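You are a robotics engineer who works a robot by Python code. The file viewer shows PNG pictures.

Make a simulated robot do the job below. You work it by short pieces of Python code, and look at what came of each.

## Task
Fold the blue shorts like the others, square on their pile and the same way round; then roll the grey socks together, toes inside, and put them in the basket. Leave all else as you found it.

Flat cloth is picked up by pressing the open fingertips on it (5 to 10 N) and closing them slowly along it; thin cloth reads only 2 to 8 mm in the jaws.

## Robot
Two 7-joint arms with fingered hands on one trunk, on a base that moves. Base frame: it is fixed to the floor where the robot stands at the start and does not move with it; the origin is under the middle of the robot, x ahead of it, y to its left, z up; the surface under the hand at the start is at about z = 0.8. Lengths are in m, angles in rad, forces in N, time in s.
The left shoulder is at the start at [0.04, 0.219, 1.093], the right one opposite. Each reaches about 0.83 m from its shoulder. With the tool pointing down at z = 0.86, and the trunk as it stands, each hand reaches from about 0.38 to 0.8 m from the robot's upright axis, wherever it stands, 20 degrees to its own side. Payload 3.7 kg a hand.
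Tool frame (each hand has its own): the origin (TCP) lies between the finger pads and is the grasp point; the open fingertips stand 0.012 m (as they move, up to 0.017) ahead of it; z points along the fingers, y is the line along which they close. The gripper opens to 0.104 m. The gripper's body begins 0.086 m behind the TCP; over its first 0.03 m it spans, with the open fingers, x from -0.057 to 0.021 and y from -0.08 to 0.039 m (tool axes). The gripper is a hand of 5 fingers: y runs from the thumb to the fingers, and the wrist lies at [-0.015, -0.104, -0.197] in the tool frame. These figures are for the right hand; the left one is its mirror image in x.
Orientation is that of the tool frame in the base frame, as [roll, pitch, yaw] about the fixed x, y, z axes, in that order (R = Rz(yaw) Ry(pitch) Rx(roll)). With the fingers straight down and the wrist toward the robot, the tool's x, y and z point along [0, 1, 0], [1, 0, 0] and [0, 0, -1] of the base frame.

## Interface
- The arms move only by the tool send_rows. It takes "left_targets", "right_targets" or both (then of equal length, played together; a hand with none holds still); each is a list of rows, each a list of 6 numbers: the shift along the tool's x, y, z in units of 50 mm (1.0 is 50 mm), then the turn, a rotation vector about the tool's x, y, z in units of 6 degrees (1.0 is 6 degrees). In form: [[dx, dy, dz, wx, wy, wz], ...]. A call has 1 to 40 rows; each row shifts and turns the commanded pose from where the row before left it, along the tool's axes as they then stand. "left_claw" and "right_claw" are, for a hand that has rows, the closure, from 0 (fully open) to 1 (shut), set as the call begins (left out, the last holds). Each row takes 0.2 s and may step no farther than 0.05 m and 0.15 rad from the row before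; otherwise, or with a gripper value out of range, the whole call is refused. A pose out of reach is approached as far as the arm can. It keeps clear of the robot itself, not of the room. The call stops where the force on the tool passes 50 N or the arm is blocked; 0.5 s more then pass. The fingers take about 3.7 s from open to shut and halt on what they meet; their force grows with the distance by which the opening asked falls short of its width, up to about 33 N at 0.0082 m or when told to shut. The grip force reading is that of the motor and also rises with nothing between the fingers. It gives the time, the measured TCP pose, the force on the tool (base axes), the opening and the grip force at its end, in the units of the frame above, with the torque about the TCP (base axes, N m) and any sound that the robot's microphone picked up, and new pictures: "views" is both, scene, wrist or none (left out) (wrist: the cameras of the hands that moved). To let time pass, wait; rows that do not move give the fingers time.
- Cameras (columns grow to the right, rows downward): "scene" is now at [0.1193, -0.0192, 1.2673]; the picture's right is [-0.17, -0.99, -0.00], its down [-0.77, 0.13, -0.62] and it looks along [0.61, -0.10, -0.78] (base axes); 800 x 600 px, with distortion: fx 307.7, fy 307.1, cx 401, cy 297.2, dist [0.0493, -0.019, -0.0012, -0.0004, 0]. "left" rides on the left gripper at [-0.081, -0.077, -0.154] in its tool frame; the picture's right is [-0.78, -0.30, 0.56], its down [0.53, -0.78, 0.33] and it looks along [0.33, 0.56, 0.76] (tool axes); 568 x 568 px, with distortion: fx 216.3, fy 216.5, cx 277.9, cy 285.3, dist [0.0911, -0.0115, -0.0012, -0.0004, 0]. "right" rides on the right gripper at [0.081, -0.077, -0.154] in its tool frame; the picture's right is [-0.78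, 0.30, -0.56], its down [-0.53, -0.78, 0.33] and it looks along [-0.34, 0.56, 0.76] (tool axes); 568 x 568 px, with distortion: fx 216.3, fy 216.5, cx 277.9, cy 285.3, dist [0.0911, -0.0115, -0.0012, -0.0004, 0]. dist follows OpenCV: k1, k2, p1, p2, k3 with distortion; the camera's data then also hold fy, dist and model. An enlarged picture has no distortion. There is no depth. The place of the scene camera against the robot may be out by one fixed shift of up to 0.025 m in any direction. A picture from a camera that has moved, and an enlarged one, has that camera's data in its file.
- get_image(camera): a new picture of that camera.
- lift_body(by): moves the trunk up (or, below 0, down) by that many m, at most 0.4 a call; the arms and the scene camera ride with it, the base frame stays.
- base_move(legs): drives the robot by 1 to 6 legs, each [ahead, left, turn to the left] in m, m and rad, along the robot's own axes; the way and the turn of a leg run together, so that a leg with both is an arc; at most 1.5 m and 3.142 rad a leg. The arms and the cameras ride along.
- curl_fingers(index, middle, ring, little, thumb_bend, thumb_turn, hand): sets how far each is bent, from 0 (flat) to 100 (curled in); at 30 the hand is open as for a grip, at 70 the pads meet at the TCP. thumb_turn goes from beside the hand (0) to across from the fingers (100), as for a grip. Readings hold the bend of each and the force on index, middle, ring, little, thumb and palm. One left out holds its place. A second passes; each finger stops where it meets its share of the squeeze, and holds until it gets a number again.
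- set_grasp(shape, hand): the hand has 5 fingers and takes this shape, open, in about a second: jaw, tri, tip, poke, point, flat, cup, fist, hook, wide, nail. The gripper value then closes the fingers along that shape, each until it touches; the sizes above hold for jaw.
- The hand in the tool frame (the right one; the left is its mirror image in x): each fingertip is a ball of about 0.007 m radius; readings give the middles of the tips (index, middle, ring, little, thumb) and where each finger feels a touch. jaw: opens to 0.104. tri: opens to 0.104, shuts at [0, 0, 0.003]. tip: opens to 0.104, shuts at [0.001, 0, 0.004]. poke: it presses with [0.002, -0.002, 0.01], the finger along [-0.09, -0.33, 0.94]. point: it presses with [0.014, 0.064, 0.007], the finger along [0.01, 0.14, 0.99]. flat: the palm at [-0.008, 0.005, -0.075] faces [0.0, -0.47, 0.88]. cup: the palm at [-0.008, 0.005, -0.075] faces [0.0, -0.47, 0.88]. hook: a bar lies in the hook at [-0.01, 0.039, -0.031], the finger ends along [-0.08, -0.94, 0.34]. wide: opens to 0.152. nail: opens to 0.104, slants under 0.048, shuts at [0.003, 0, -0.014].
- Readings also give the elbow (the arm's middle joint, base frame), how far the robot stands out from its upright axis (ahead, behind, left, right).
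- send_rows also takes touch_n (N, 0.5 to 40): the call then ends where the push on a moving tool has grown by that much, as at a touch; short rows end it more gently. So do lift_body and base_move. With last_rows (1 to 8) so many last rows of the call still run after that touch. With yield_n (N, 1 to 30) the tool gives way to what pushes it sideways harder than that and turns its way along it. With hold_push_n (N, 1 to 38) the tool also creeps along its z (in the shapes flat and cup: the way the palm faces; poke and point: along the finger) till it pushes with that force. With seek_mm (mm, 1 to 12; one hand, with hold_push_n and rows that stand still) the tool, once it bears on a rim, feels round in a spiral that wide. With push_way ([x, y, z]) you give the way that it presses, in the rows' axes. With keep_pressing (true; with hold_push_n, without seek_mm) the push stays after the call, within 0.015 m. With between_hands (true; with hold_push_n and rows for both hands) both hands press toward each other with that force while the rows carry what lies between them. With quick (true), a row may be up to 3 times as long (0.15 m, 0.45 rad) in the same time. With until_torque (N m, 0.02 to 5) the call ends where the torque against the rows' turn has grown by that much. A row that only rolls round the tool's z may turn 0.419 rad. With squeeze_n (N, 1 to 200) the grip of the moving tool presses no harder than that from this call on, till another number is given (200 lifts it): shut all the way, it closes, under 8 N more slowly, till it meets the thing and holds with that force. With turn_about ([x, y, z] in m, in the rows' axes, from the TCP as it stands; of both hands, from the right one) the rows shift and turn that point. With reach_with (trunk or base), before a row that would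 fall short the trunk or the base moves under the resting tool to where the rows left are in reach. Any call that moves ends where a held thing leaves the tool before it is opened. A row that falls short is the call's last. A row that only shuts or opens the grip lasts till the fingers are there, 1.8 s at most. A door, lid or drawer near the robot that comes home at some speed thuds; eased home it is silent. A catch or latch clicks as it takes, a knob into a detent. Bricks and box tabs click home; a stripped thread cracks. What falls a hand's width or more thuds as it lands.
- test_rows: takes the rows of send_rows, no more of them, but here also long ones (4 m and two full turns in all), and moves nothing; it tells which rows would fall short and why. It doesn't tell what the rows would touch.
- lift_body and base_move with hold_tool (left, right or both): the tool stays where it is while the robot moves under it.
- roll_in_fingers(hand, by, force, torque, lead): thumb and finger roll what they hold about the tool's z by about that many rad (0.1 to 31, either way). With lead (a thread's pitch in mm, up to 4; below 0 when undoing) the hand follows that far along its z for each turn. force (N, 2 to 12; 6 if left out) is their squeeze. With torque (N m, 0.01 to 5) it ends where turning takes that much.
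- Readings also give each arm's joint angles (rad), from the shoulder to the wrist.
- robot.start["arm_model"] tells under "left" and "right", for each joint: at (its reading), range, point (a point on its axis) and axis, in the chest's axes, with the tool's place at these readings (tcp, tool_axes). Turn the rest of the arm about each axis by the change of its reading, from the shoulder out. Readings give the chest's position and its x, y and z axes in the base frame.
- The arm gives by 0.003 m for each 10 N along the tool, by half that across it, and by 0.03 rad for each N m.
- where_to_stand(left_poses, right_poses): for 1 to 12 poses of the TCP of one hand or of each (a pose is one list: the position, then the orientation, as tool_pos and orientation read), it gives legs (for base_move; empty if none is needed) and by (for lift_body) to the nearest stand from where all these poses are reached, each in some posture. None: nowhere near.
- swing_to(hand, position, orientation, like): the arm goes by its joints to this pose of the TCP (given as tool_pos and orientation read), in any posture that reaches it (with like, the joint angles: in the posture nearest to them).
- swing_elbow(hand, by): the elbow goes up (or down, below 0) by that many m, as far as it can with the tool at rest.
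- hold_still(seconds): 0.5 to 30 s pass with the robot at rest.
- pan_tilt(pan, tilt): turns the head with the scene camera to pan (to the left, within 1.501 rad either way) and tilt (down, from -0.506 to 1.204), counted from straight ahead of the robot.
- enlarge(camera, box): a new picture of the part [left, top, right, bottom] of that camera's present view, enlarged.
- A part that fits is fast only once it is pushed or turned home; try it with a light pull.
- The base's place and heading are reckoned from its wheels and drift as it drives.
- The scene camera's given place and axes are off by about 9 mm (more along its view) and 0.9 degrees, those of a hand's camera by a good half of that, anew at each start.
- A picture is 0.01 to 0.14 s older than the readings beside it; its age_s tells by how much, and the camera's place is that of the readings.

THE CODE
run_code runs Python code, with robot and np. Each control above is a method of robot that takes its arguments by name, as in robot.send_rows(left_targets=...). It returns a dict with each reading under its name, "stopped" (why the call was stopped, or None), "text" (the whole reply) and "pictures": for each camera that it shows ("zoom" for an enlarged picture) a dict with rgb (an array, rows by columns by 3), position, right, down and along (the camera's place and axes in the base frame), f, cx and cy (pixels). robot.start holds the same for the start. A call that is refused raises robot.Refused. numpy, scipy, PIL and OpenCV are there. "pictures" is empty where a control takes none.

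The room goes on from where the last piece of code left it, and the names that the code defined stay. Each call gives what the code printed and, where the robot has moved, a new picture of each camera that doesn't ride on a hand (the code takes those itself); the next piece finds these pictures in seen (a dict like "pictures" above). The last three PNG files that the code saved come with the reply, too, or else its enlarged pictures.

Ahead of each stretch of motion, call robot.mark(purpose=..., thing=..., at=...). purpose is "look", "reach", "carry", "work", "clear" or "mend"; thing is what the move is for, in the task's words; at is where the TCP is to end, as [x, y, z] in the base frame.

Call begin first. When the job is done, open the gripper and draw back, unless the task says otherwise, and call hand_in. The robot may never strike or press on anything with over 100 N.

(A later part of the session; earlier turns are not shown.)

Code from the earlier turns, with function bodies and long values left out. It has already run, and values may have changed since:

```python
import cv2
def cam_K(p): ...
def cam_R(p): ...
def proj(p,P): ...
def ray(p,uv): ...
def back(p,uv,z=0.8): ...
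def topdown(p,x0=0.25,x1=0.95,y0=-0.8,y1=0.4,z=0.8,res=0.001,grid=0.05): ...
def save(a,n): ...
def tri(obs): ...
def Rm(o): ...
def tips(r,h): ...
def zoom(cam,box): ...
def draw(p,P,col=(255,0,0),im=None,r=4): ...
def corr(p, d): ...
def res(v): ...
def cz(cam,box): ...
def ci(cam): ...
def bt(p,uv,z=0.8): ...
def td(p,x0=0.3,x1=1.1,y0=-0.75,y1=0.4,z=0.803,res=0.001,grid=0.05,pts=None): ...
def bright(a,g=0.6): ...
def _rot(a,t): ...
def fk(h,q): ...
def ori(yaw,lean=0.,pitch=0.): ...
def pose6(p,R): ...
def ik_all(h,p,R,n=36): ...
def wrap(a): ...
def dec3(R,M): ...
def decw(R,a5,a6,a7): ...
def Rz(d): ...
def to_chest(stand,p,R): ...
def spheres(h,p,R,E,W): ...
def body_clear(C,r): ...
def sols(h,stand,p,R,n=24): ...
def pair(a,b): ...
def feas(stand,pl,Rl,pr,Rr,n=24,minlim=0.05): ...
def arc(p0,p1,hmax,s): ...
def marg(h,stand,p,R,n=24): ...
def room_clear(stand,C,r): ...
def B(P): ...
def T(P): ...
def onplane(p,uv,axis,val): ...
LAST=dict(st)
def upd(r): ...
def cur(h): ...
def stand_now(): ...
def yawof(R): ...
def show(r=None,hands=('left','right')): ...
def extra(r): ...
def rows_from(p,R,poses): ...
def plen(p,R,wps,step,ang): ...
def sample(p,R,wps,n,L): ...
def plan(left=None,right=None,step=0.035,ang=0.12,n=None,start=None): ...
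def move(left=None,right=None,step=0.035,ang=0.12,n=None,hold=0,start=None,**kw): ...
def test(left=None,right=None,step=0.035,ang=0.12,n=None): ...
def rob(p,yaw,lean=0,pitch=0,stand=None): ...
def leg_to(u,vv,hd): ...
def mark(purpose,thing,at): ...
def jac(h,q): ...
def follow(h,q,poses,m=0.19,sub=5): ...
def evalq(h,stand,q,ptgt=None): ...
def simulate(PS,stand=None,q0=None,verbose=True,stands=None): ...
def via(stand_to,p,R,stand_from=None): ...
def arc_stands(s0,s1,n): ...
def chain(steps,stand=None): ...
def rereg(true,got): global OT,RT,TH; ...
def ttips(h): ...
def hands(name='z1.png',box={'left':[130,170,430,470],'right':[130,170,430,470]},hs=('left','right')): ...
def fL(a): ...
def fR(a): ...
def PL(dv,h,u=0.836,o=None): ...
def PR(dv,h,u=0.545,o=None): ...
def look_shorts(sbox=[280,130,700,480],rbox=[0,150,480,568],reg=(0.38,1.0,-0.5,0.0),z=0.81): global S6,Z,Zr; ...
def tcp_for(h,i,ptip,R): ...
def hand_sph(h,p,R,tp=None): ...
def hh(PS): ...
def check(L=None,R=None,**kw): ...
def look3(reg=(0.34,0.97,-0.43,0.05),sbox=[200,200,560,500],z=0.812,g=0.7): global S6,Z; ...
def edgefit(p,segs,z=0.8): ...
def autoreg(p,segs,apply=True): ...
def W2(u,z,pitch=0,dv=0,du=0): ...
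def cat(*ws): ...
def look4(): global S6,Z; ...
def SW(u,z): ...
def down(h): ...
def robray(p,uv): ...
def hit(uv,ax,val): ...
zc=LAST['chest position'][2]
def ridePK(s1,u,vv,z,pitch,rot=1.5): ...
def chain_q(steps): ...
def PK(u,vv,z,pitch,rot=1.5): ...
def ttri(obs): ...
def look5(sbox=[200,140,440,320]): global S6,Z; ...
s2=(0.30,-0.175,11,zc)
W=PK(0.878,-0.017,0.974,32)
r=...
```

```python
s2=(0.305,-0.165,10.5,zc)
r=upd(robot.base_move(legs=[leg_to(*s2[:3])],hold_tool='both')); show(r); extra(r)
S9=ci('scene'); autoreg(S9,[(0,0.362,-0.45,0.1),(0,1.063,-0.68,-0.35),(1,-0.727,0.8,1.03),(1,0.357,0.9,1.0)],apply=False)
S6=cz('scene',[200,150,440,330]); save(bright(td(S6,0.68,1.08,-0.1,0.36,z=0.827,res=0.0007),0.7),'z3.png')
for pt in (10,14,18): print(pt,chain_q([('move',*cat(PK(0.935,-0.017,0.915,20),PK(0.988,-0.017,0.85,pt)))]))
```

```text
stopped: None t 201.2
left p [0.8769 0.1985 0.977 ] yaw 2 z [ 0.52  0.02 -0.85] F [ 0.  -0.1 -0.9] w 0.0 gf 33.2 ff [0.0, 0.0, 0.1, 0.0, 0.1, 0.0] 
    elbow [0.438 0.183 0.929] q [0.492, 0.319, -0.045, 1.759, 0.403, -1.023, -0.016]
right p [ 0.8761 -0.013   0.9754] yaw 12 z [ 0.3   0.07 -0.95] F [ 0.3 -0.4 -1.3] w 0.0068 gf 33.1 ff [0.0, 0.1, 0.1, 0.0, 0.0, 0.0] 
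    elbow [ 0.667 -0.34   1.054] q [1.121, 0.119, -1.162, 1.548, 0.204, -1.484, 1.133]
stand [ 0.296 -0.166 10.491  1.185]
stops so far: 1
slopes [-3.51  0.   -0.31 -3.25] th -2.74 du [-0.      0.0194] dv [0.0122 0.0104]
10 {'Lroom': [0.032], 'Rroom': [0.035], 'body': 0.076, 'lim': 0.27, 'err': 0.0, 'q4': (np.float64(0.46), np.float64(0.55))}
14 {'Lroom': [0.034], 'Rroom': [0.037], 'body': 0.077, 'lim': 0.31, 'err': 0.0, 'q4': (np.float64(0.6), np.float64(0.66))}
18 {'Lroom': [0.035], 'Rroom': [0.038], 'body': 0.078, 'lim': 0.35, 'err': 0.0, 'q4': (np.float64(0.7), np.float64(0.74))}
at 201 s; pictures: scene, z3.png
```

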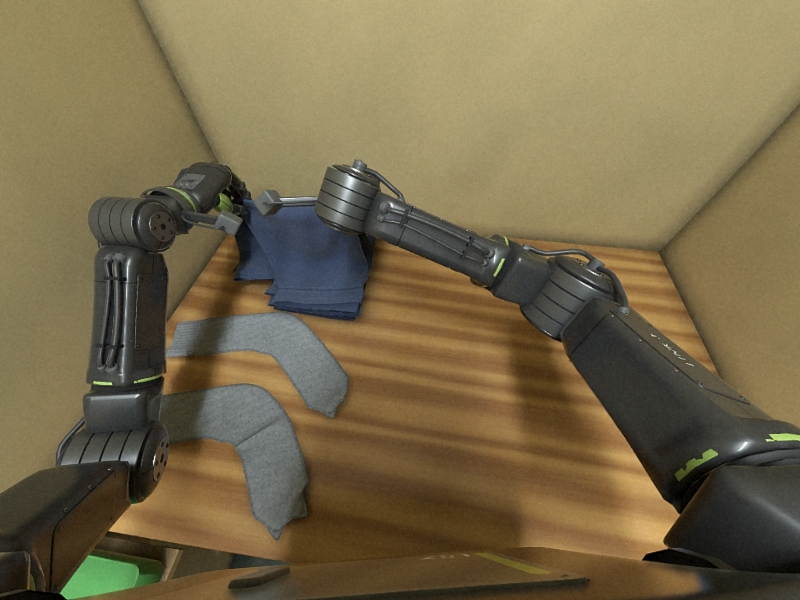

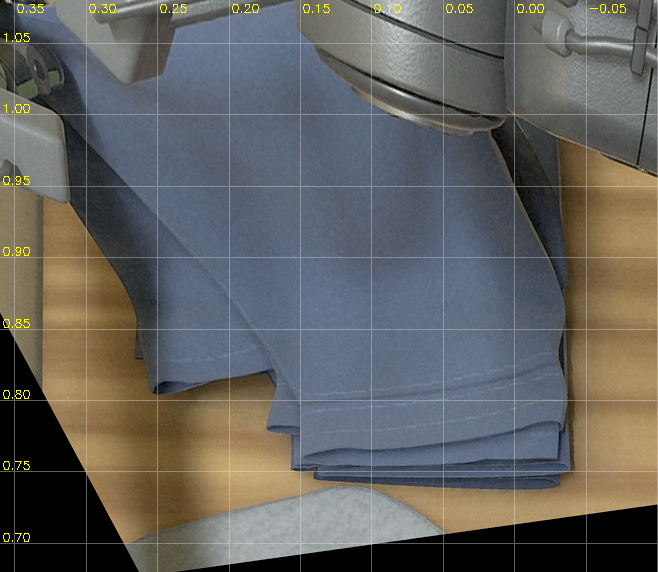

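```python
W=cat(PK(0.92,-0.018,0.932,20),PK(0.958,-0.019,0.888,17),PK(0.981,-0.019,0.85,14))
ev=check(*W,step=0.013)
r=move(*W,step=0.013,ang=0.06); show(r); extra(r)
look5([200,170,440,350])
```

```text
sim left  room 0.041 body 0.095 lim 0.55 err 0.000 E [0.55  0.149 1.02 ] q [ 0.96  0.15 -0.2   0.69  0.4  -0.75 -0.2 ]
  sim right room 0.044 body 0.079 lim 0.34 err 0.000 E [ 0.648 -0.284  1.052] q [ 1.11 -0.06 -1.19  0.74  0.25 -0.88  1.02]
  sim pair 0.014
  hands min 0.009 end 0.010 rows 13
stopped: None t 204.4
left p [0.9881 0.1927 0.8577] yaw 2 z [ 0.25  0.01 -0.97] F [-1.2 -1.1  6.4] w 0.0 gf 33.0 ff [0.1, 0.0, 0.1, 0.0, 0.0, 0.0] 
    elbow [0.546 0.157 1.012] q [0.925, 0.187, -0.269, 0.785, 0.429, -0.782, -0.133]
right p [ 0.9803 -0.019   0.8526] yaw 12 z [ 0.23  0.05 -0.97] F [-0.5 -0.6  2.3] w 0.0068 gf 33.3 ff [0.1, 0.0, 0.0, 0.1, 0.0, 0.0] 
    elbow [ 0.656 -0.294  1.052] q [1.115, -0.028, -1.225, 0.812, 0.264, -0.916, 1.049]
stand [ 0.296 -0.166 10.491  1.185]
left joints allow a turn about the tool's z of: [0.349, -1.047]
right joints allow a turn about the tool's z of: [0.524, -0.698]
stops so far: 1
at 204 s; pictures: scene, z1.png, z2.png, z3.png
```

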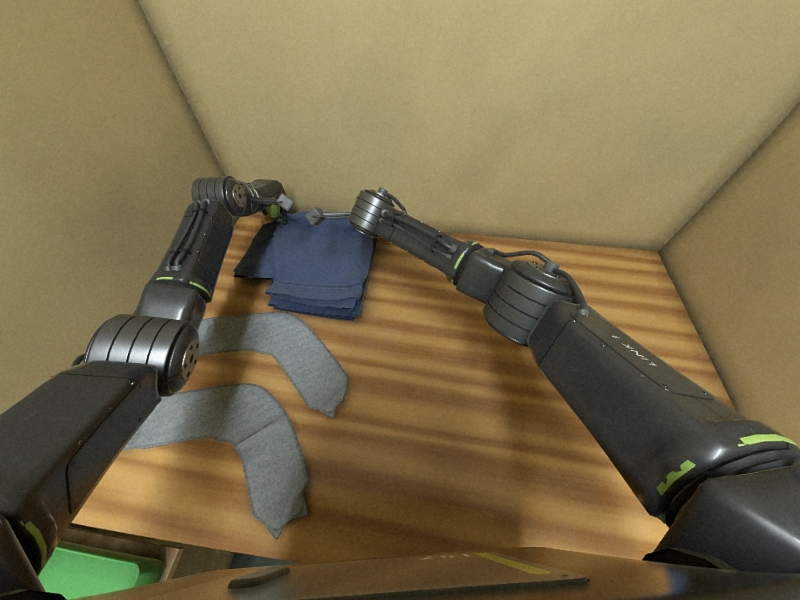

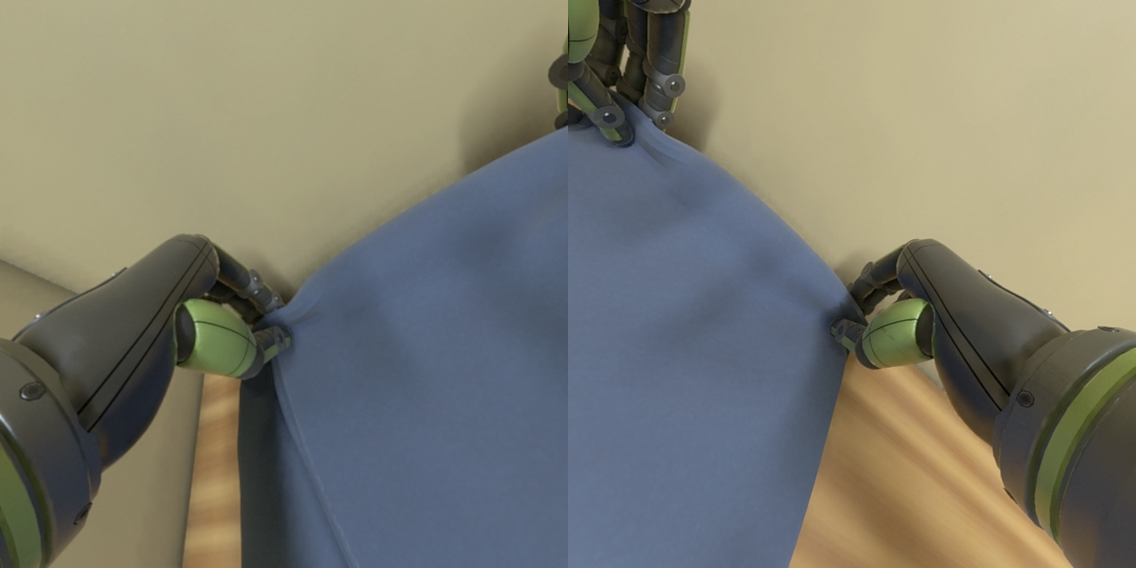

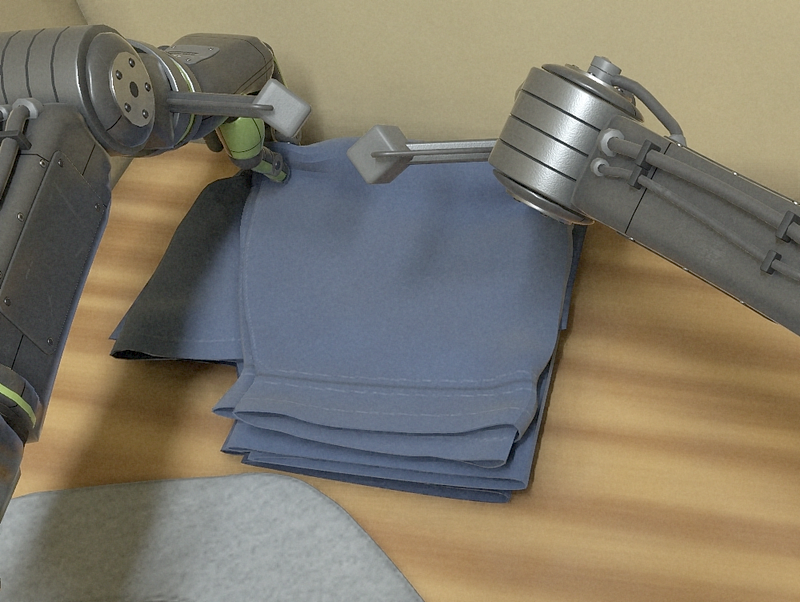

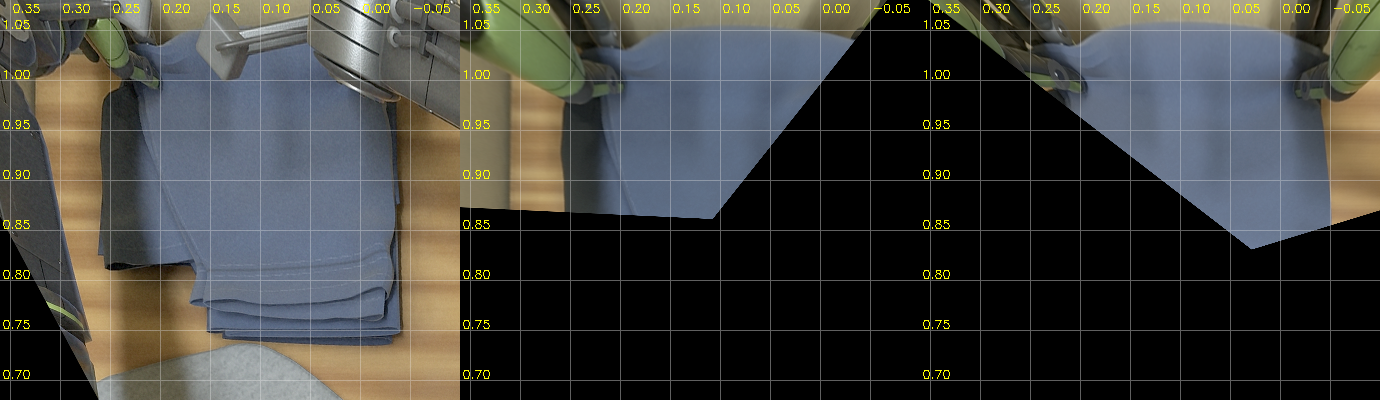

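```python
print(cur('left'), cur('right'))
print(ttips('left'), ttips('right'))
print(LAST.keys())
```

```text
(array([0.9881, 0.1927, 0.8577]), array([[-0.0363,  0.9676,  0.2498],
       [ 0.9993,  0.0351,  0.0091],
       [ 0.    ,  0.2499, -0.9683]])) (array([ 0.9803, -0.019 ,  0.8526]), array([[-0.2019,  0.9509,  0.2347],
       [ 0.9794,  0.1953,  0.0514],
       [ 0.003 ,  0.2402, -0.9707]]))
[[0.9993 0.1874 0.8535]
 [0.9951 0.2063 0.854 ]
 [0.9876 0.2204 0.8574]
 [0.985  0.2364 0.87  ]
 [0.9804 0.1918 0.8531]] [[ 0.9961 -0.0108  0.854 ]
 [ 0.9953 -0.0247  0.8493]
 [ 0.9932 -0.0449  0.8547]
 [ 0.9944 -0.0592  0.8662]
 [ 0.9782 -0.0164  0.8511]]
dict_keys(['stopped', 'text', 'time', 'left_tool_pos', 'left_orientation', 'left_force', 'left_moment', 'left_grip_width', 'left_gripper_force', 'left_shape', 'left_bend', 'left_finger forces', 'left_fingertips', 'left_joint angles', 'left_elbow', 'right_tool_pos', 'right_orientation', 'right_force', 'right_moment', 'right_grip_width', 'right_gripper_force', 'right_shape', 'right_bend', 'right_finger forces', 'right_fingertips', 'right_joint angles', 'right_elbow', 'trunk travel left (down, up)', 'robot x, y, heading', 'stands out', 'chest position', 'chest axes', 'head pan, tilt', 'pictures', 'arm_model', "left joints allow a turn about the tool's z of", "right joints allow a turn about the tool's z of", 'the left forearm leant on something, up to 21 N', 'stops so far', 'stopped in row 5 (left hand)', 'the left forearm leant on something, up to 7 N', 'cut short', 'left_mean force', 'right_mean force', 'right_touch', 'right_still pressing with', 'left_still pressing with', 'stopped in row 4 (left hand)', 'left_touch'])
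at 204 s; pictures: none, as the robot has not moved
```

```python
look5()
```

```text
at 204 s; pictures: z1.png, z2.png, z3.png
```

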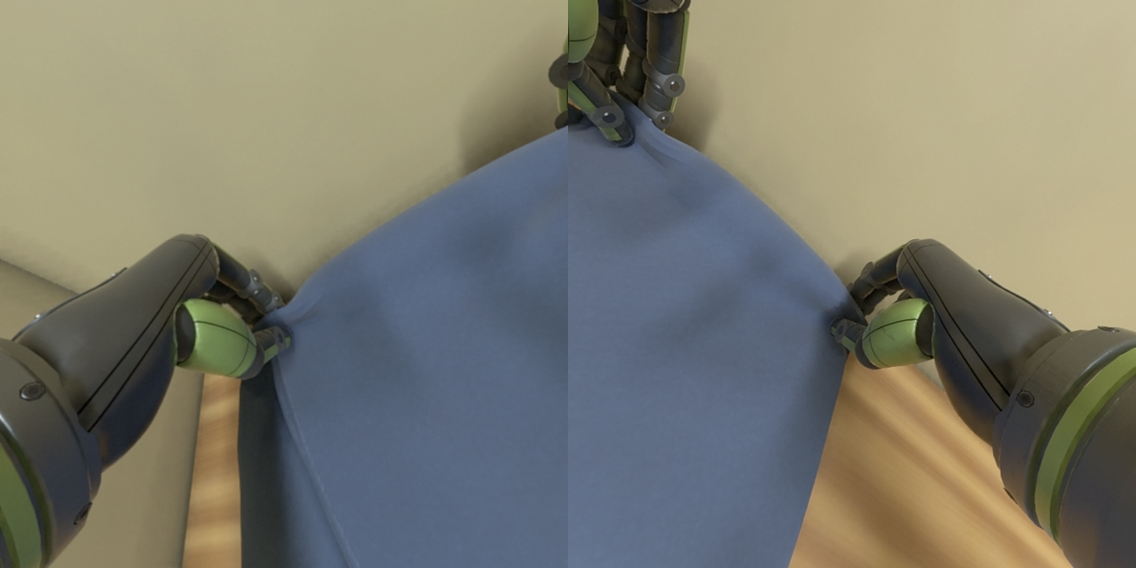

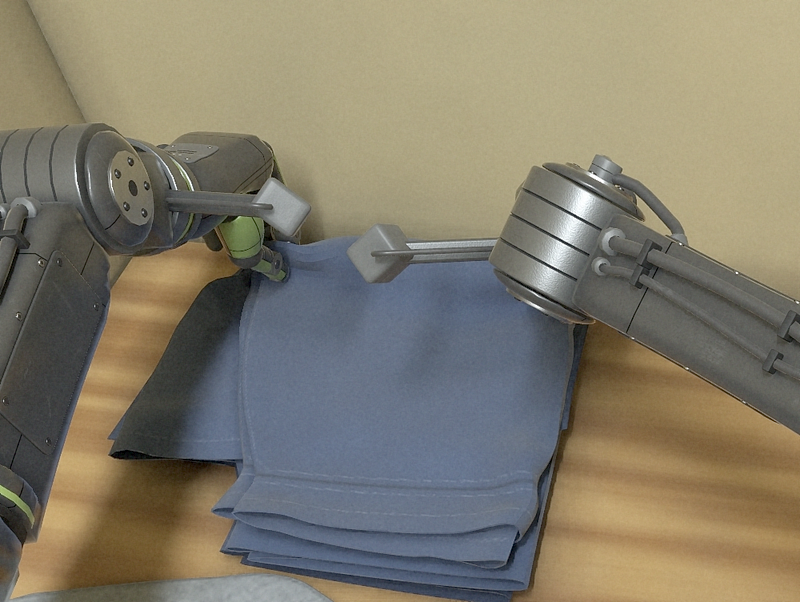

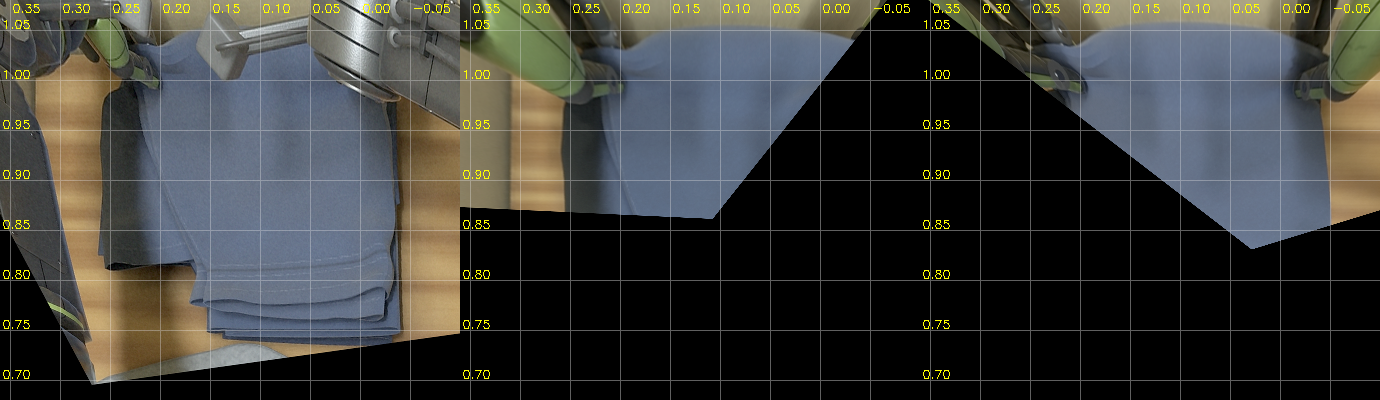

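```python
pl,Rl=cur('left'); pr_,Rr=cur('right')
L1=[(pl+[0.003,0,0.008],Rl)]; R1=[(pr_+[0.003,0,0.008],Rr)]
mark('clear','blue shorts',pr_+[0.003,0,0.008])
r=move(L1,R1,n=7,left_claw=0.55,right_claw=0.55)
show(r); print(r['text'][:600]); print(ttips('left').round(3),ttips('right').round(3))
look5()
```

```text
stopped: None t 207.1
left p [0.9914 0.1942 0.8596] yaw 2 z [ 0.24  0.01 -0.97] F [-0.4  0.1  0.6] w 0.0471 gf 0.1 ff [0.1, 0.0, 0.0, 0.0, 0.0, 0.1] 
    elbow [0.549 0.157 1.016] q [0.941, 0.183, -0.269, 0.77, 0.428, -0.787, -0.136]
right p [ 0.9842 -0.0188  0.8583] yaw 11 z [ 0.23  0.05 -0.97] F [-0.3 -0.6 -0.4] w 0.0471 gf 0.1 ff [0.0, 0.1, 0.0, 0.0, 0.0, 0.0] 
    elbow [ 0.661 -0.297  1.062] q [1.154, -0.019, -1.285, 0.813, 0.319, -0.918, 1.075]
stand [ 0.296 -0.166 10.491  1.185]
time: 207.1
left_tool_pos: [1.0099, 0.0459, 0.8596]
left_orientation: [2.895, -0.002, 1.46]
left_force: [-0.4, 0.2, 0.6]
left_moment: [-0.03, 0.0, -0.01]
left_grip_width: 0.0471
left_gripper_force: 0.1
left_shape: jaw
left_bend: [52.0, 52.0, 52.0, 52.0, 53.0, 100.0]
left_finger forces: [0.1, 0.0, 0.0, 0.0, 0.0, 0.1]
left_fingertips: [[-0.0063, 0.0307, 0.0036], [0.0112, 0.0311, 0.0035], [0.0271, 0.0318, -0.0002], [0.0426, 0.0332, -0.0118], [-0.0001, -0.031, 0.0032]]
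left_joint angles: [0.941, 0.183, -0.269, 0.77, 0.428, -0.787, -0.136]
left_elbow: [0.567, 0.0741, 1.016]
right_tool_pos: [0.9714,
[[1.022 0.189 0.864]
 [1.022 0.207 0.864]
 [1.021 0.222 0.868]
 [1.019 0.238 0.879]
 [0.962 0.193 0.849]] [[ 1.013 -0.008  0.862]
 [ 1.016 -0.024  0.862]
 [ 1.02  -0.04   0.866]
 [ 1.021 -0.055  0.878]
 [ 0.955 -0.025  0.848]]
at 207 s; pictures: scene, z1.png, z2.png, z3.png
```

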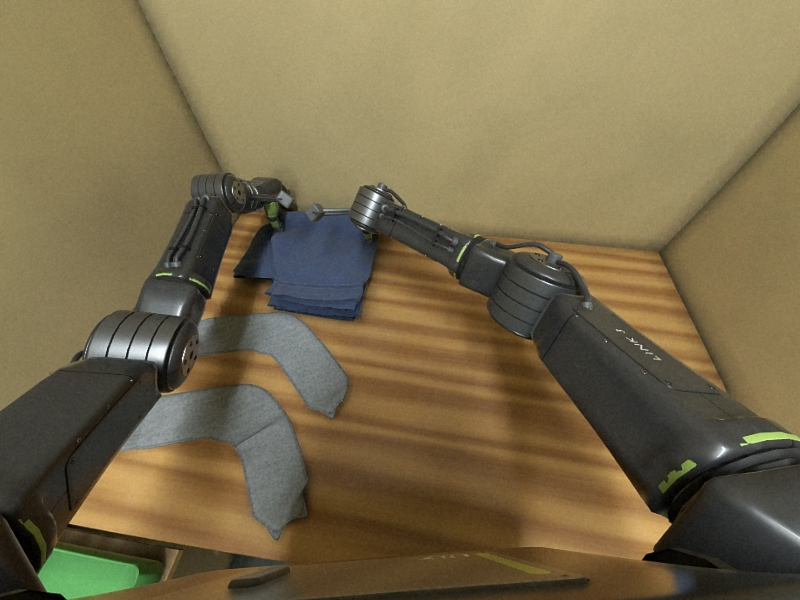

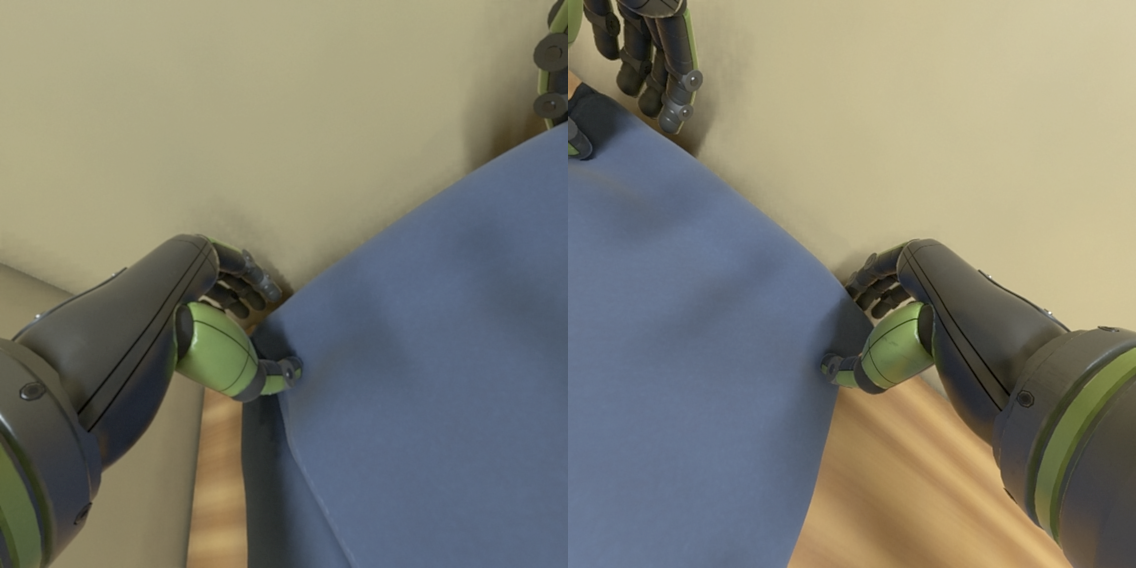

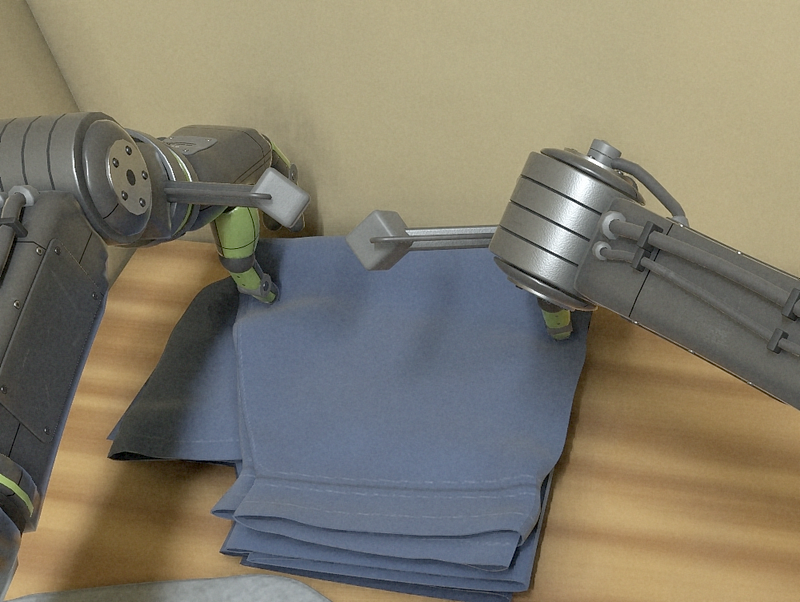

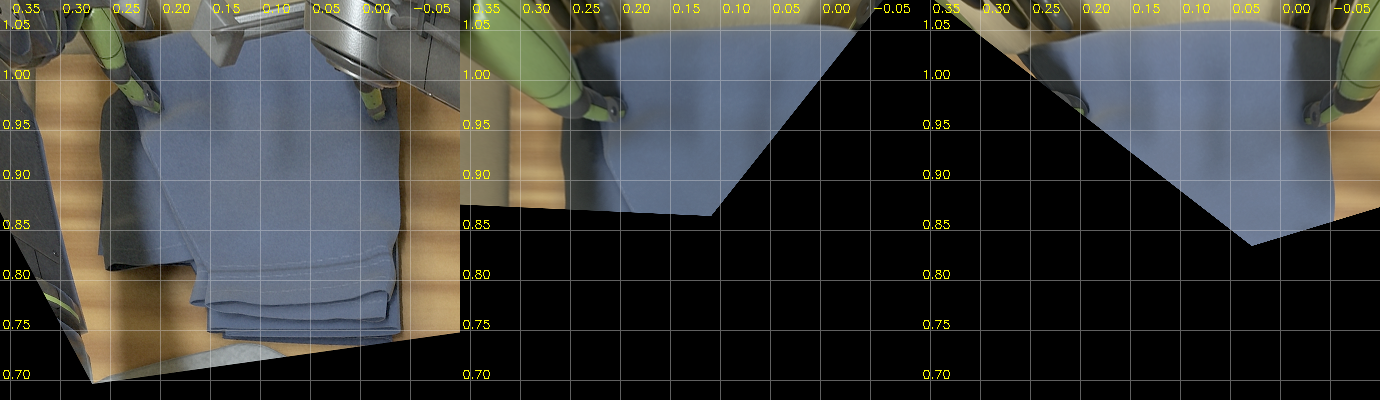

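```python
pl,Rl=cur('left'); pr_,Rr=cur('right')
L1=[(pl+[0.003,0,0.022],ori(2,0,14)),(pl+[-0.005,0,0.05],ori(3,0,12)),(pl+[-0.06,0.01,0.085],ori(6,0,8))]
R1=[(pr_+[0.003,0,0.022],ori(12,0,14)),(pr_+[-0.005,0,0.05],ori(13,0,12)),(pr_+[-0.06,-0.03,0.085],ori(18,0,8))]
check(L1,R1,step=0.02)
print(test(L1,R1) if 0 else '')
mark('clear','blue shorts',R1[-1][0])
r=move(L1,R1,step=0.02)
show(r)
look5()
```

```text
sim left  room 0.034 body 0.107 lim 0.57 err 0.000 E [0.529 0.184 1.013] q [ 0.91  0.27 -0.26  1.17  0.37 -1.24  0.05]
  sim right room 0.038 body 0.087 lim 0.37 err 0.000 E [ 0.675 -0.364  1.085] q [ 1.22  0.21 -1.21  1.29  0.56 -1.22  0.92]
  sim pair 0.016
  hands min 0.011 end 0.057 rows 7

stopped: None t 209.6
left p [0.9314 0.2036 0.9449] yaw 6 z [ 0.14  0.01 -0.99] F [-0.2  0.1  0. ] w 0.0471 gf 0.1 ff [0.0, 0.1, 0.0, 0.0, 0.0, 0.0] 
    elbow [0.53  0.185 1.009] q [0.894, 0.283, -0.246, 1.223, 0.375, -1.272, 0.056]
right p [ 0.9241 -0.0488  0.9434] yaw 18 z [ 0.14  0.04 -0.99] F [ 0.1 -0.2 -0.7] w 0.0471 gf 0.0 ff [0.0, 0.0, 0.1, 0.0, 0.0, 0.0] 
    elbow [ 0.68  -0.37   1.084] q [1.222, 0.218, -1.22, 1.339, 0.545, -1.246, 0.942]
stand [ 0.296 -0.166 10.491  1.184]
at 210 s; pictures: scene, z1.png, z2.png, z3.png
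```

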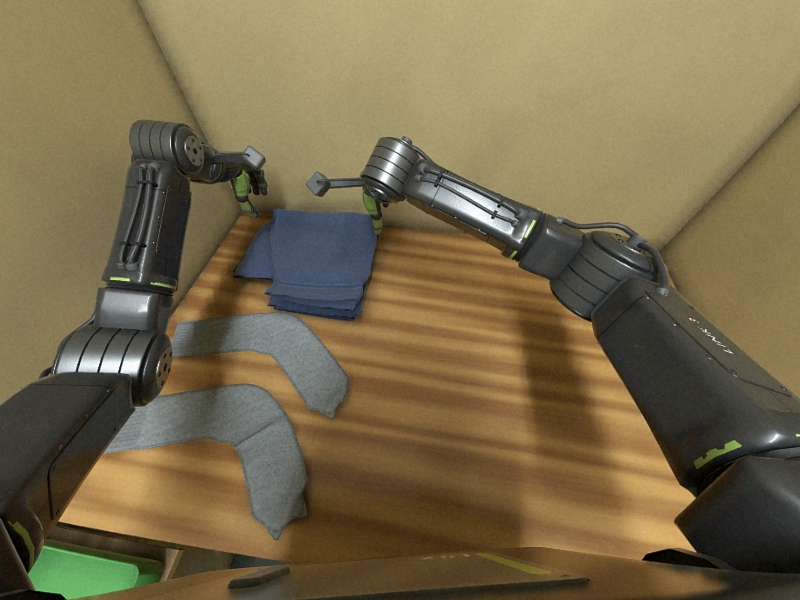

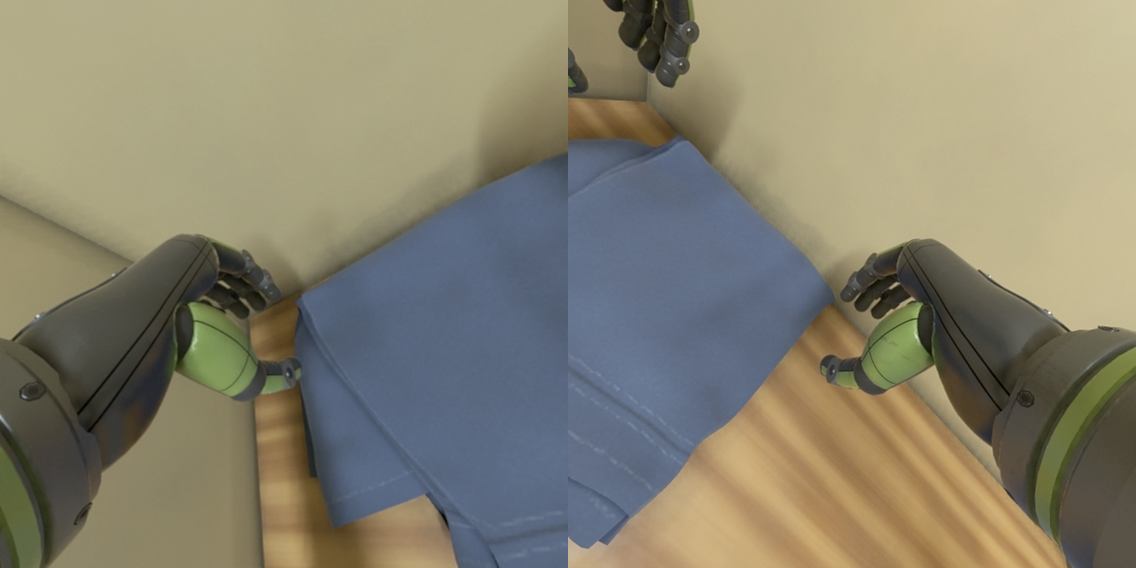

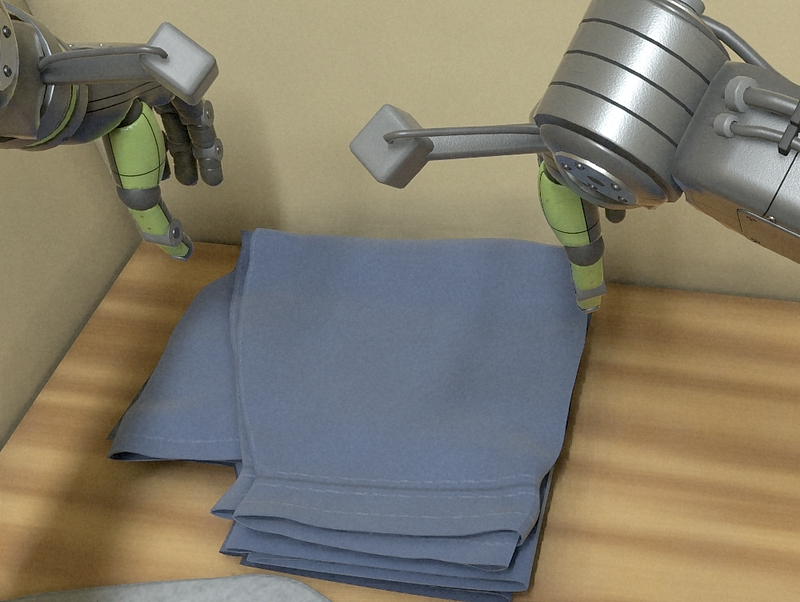

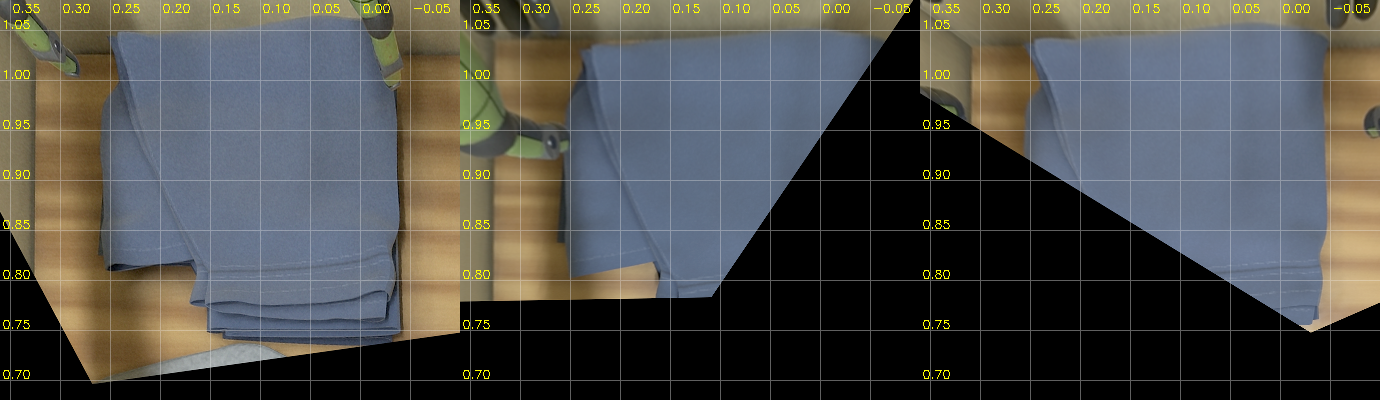

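```python
S=cz('scene',[100,290,380,550]); save(bright(S['rgb'],0.7),'z1.png')
S2=cz('scene',[220,360,360,550]); save(bright(S2['rgb'],0.7),'z2.png')
save(bright(td(S,0.35,0.80,-0.1,0.37,z=0.803,res=0.0005),0.7),'z3.png')
```

```text
at 210 s; pictures: z1.png, z2.png, z3.png
```

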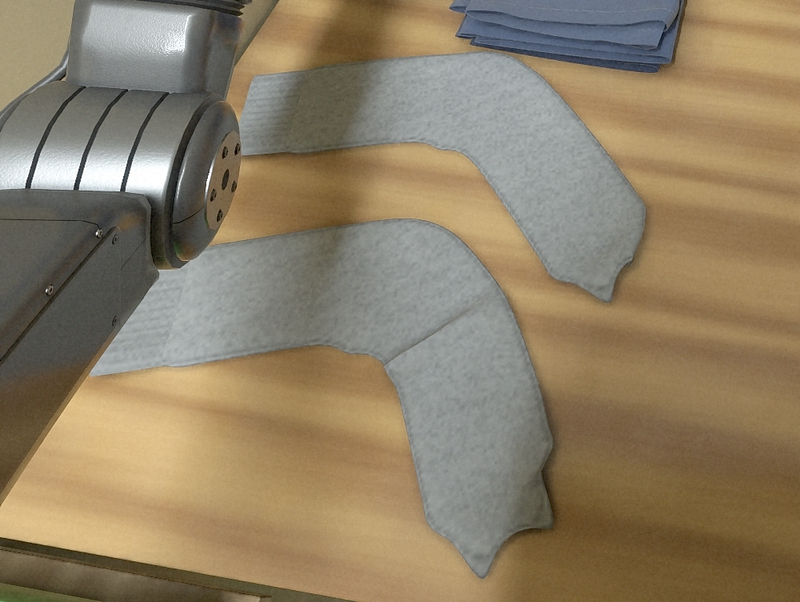

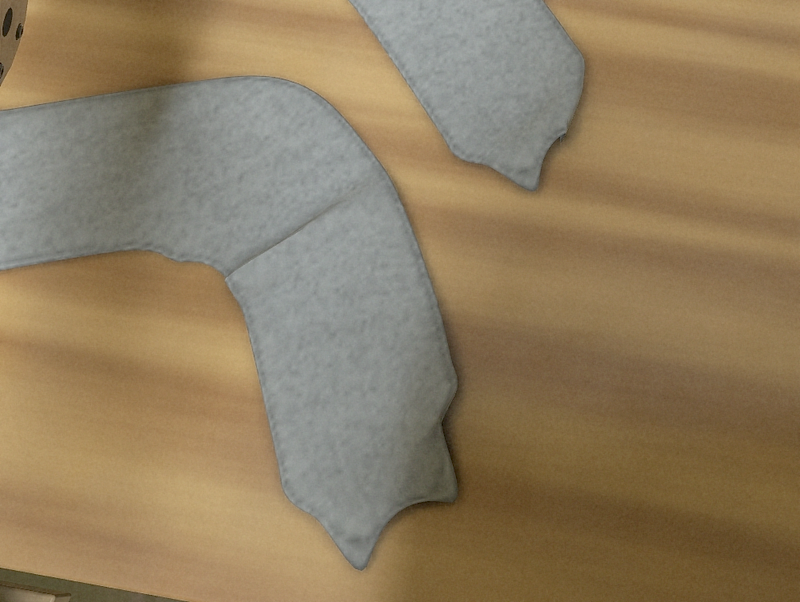

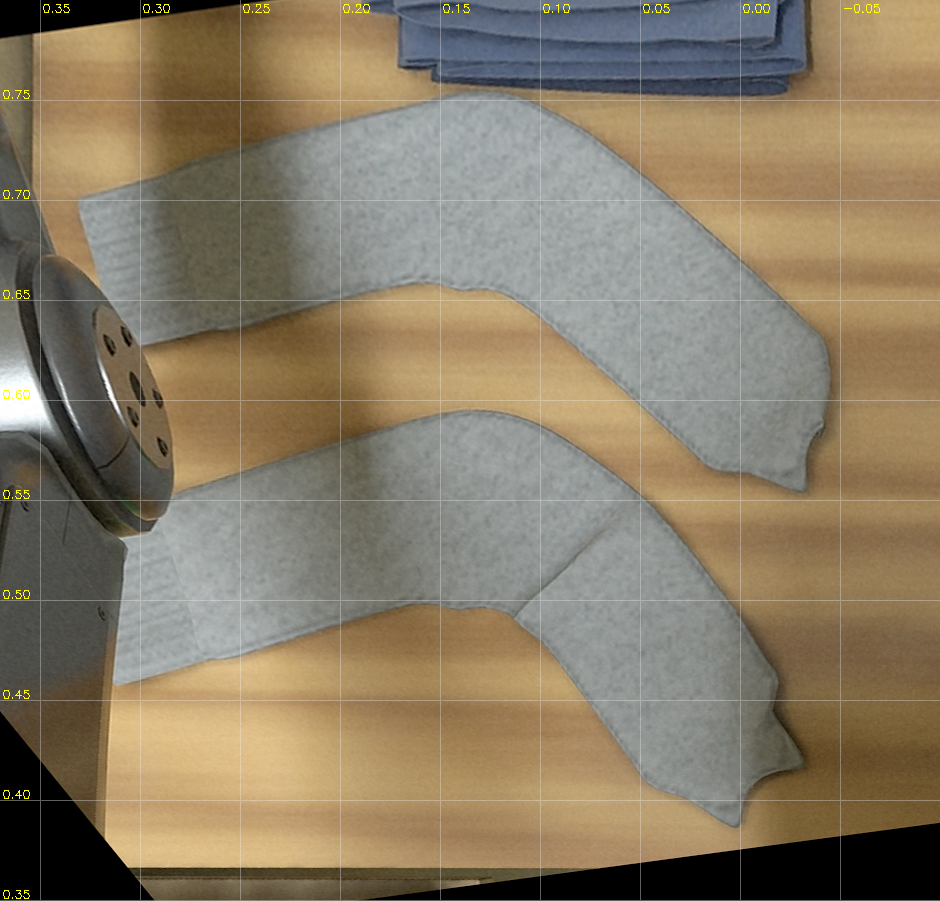

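```python
p0=robot.start['pictures']['scene']; 
im=p0['rgb']; save(cv2.resize(bright(im[150:450,0:400],0.7),None,fx=3,fy=3,interpolation=cv2.INTER_CUBIC),'z1.png')
import os; print(sorted(os.listdir('.'))[:80]); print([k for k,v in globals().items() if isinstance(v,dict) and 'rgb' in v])
```

```text
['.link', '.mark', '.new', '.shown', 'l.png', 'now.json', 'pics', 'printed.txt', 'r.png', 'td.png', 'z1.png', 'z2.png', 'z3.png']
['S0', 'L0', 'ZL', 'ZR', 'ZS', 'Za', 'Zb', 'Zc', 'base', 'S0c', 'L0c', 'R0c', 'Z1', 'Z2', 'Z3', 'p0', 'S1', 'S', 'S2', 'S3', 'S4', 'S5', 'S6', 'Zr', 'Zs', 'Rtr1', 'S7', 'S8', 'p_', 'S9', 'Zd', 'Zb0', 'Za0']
at 210 s; pictures: z1.png
```

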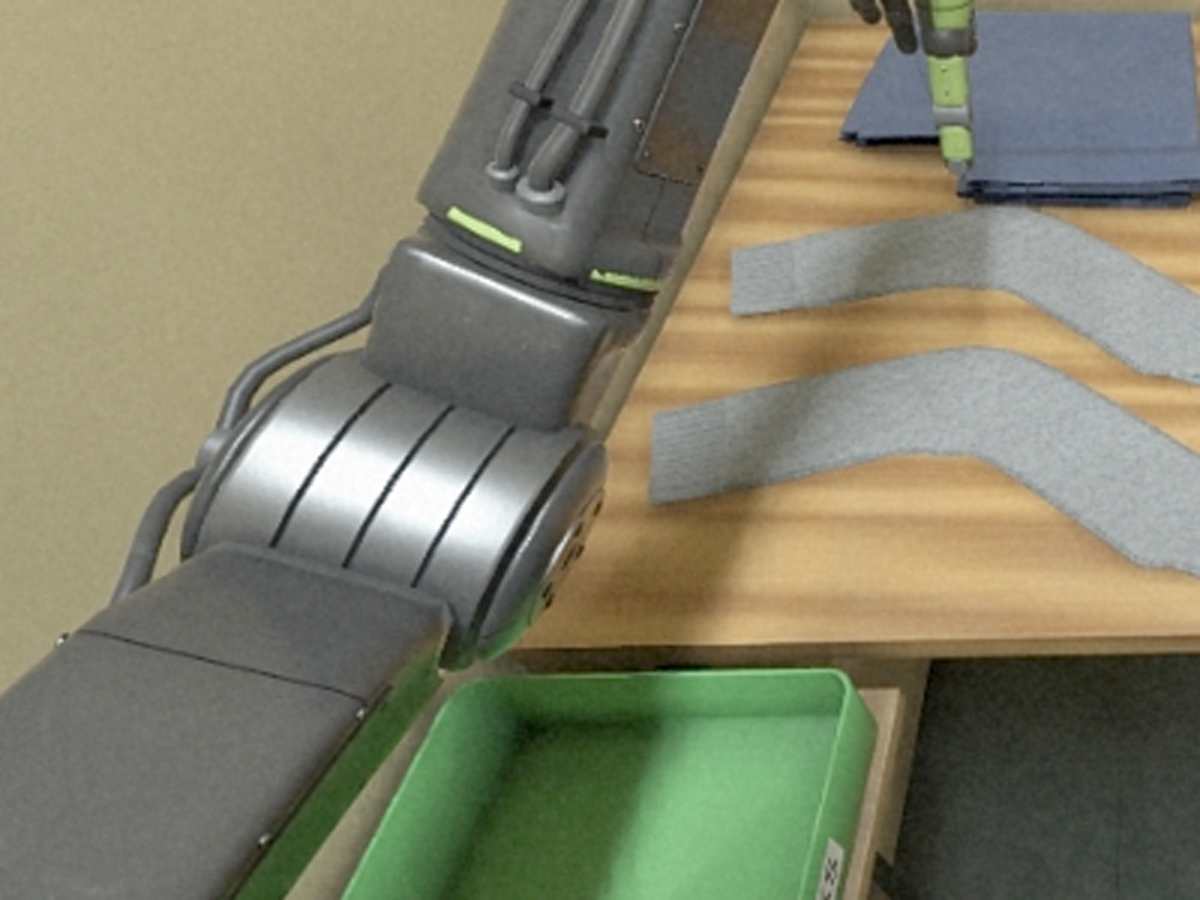

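```python
save(cv2.resize(bright(im[200:380,300:520],0.7),None,fx=5,fy=5,interpolation=cv2.INTER_CUBIC),'z1.png')
save(bright(im,0.7),'z2.png')
ims=[]
for k in ['ZL','ZR','ZS','Za','Zb','Zc','Z1','Z2','Z3','S1','S3','S4']:
    a=cv2.resize(bright(globals()[k]['rgb'],0.7),(320,240)).copy(); cv2.putText(a,k,(5,20),0,0.7,(255,0,0),2); ims.append(a)
save(np.vstack([np.hstack(ims[i:i+4]) for i in (0,4,8)]),'z3.png')
```

```text
at 210 s; pictures: z1.png, z2.png, z3.png
```

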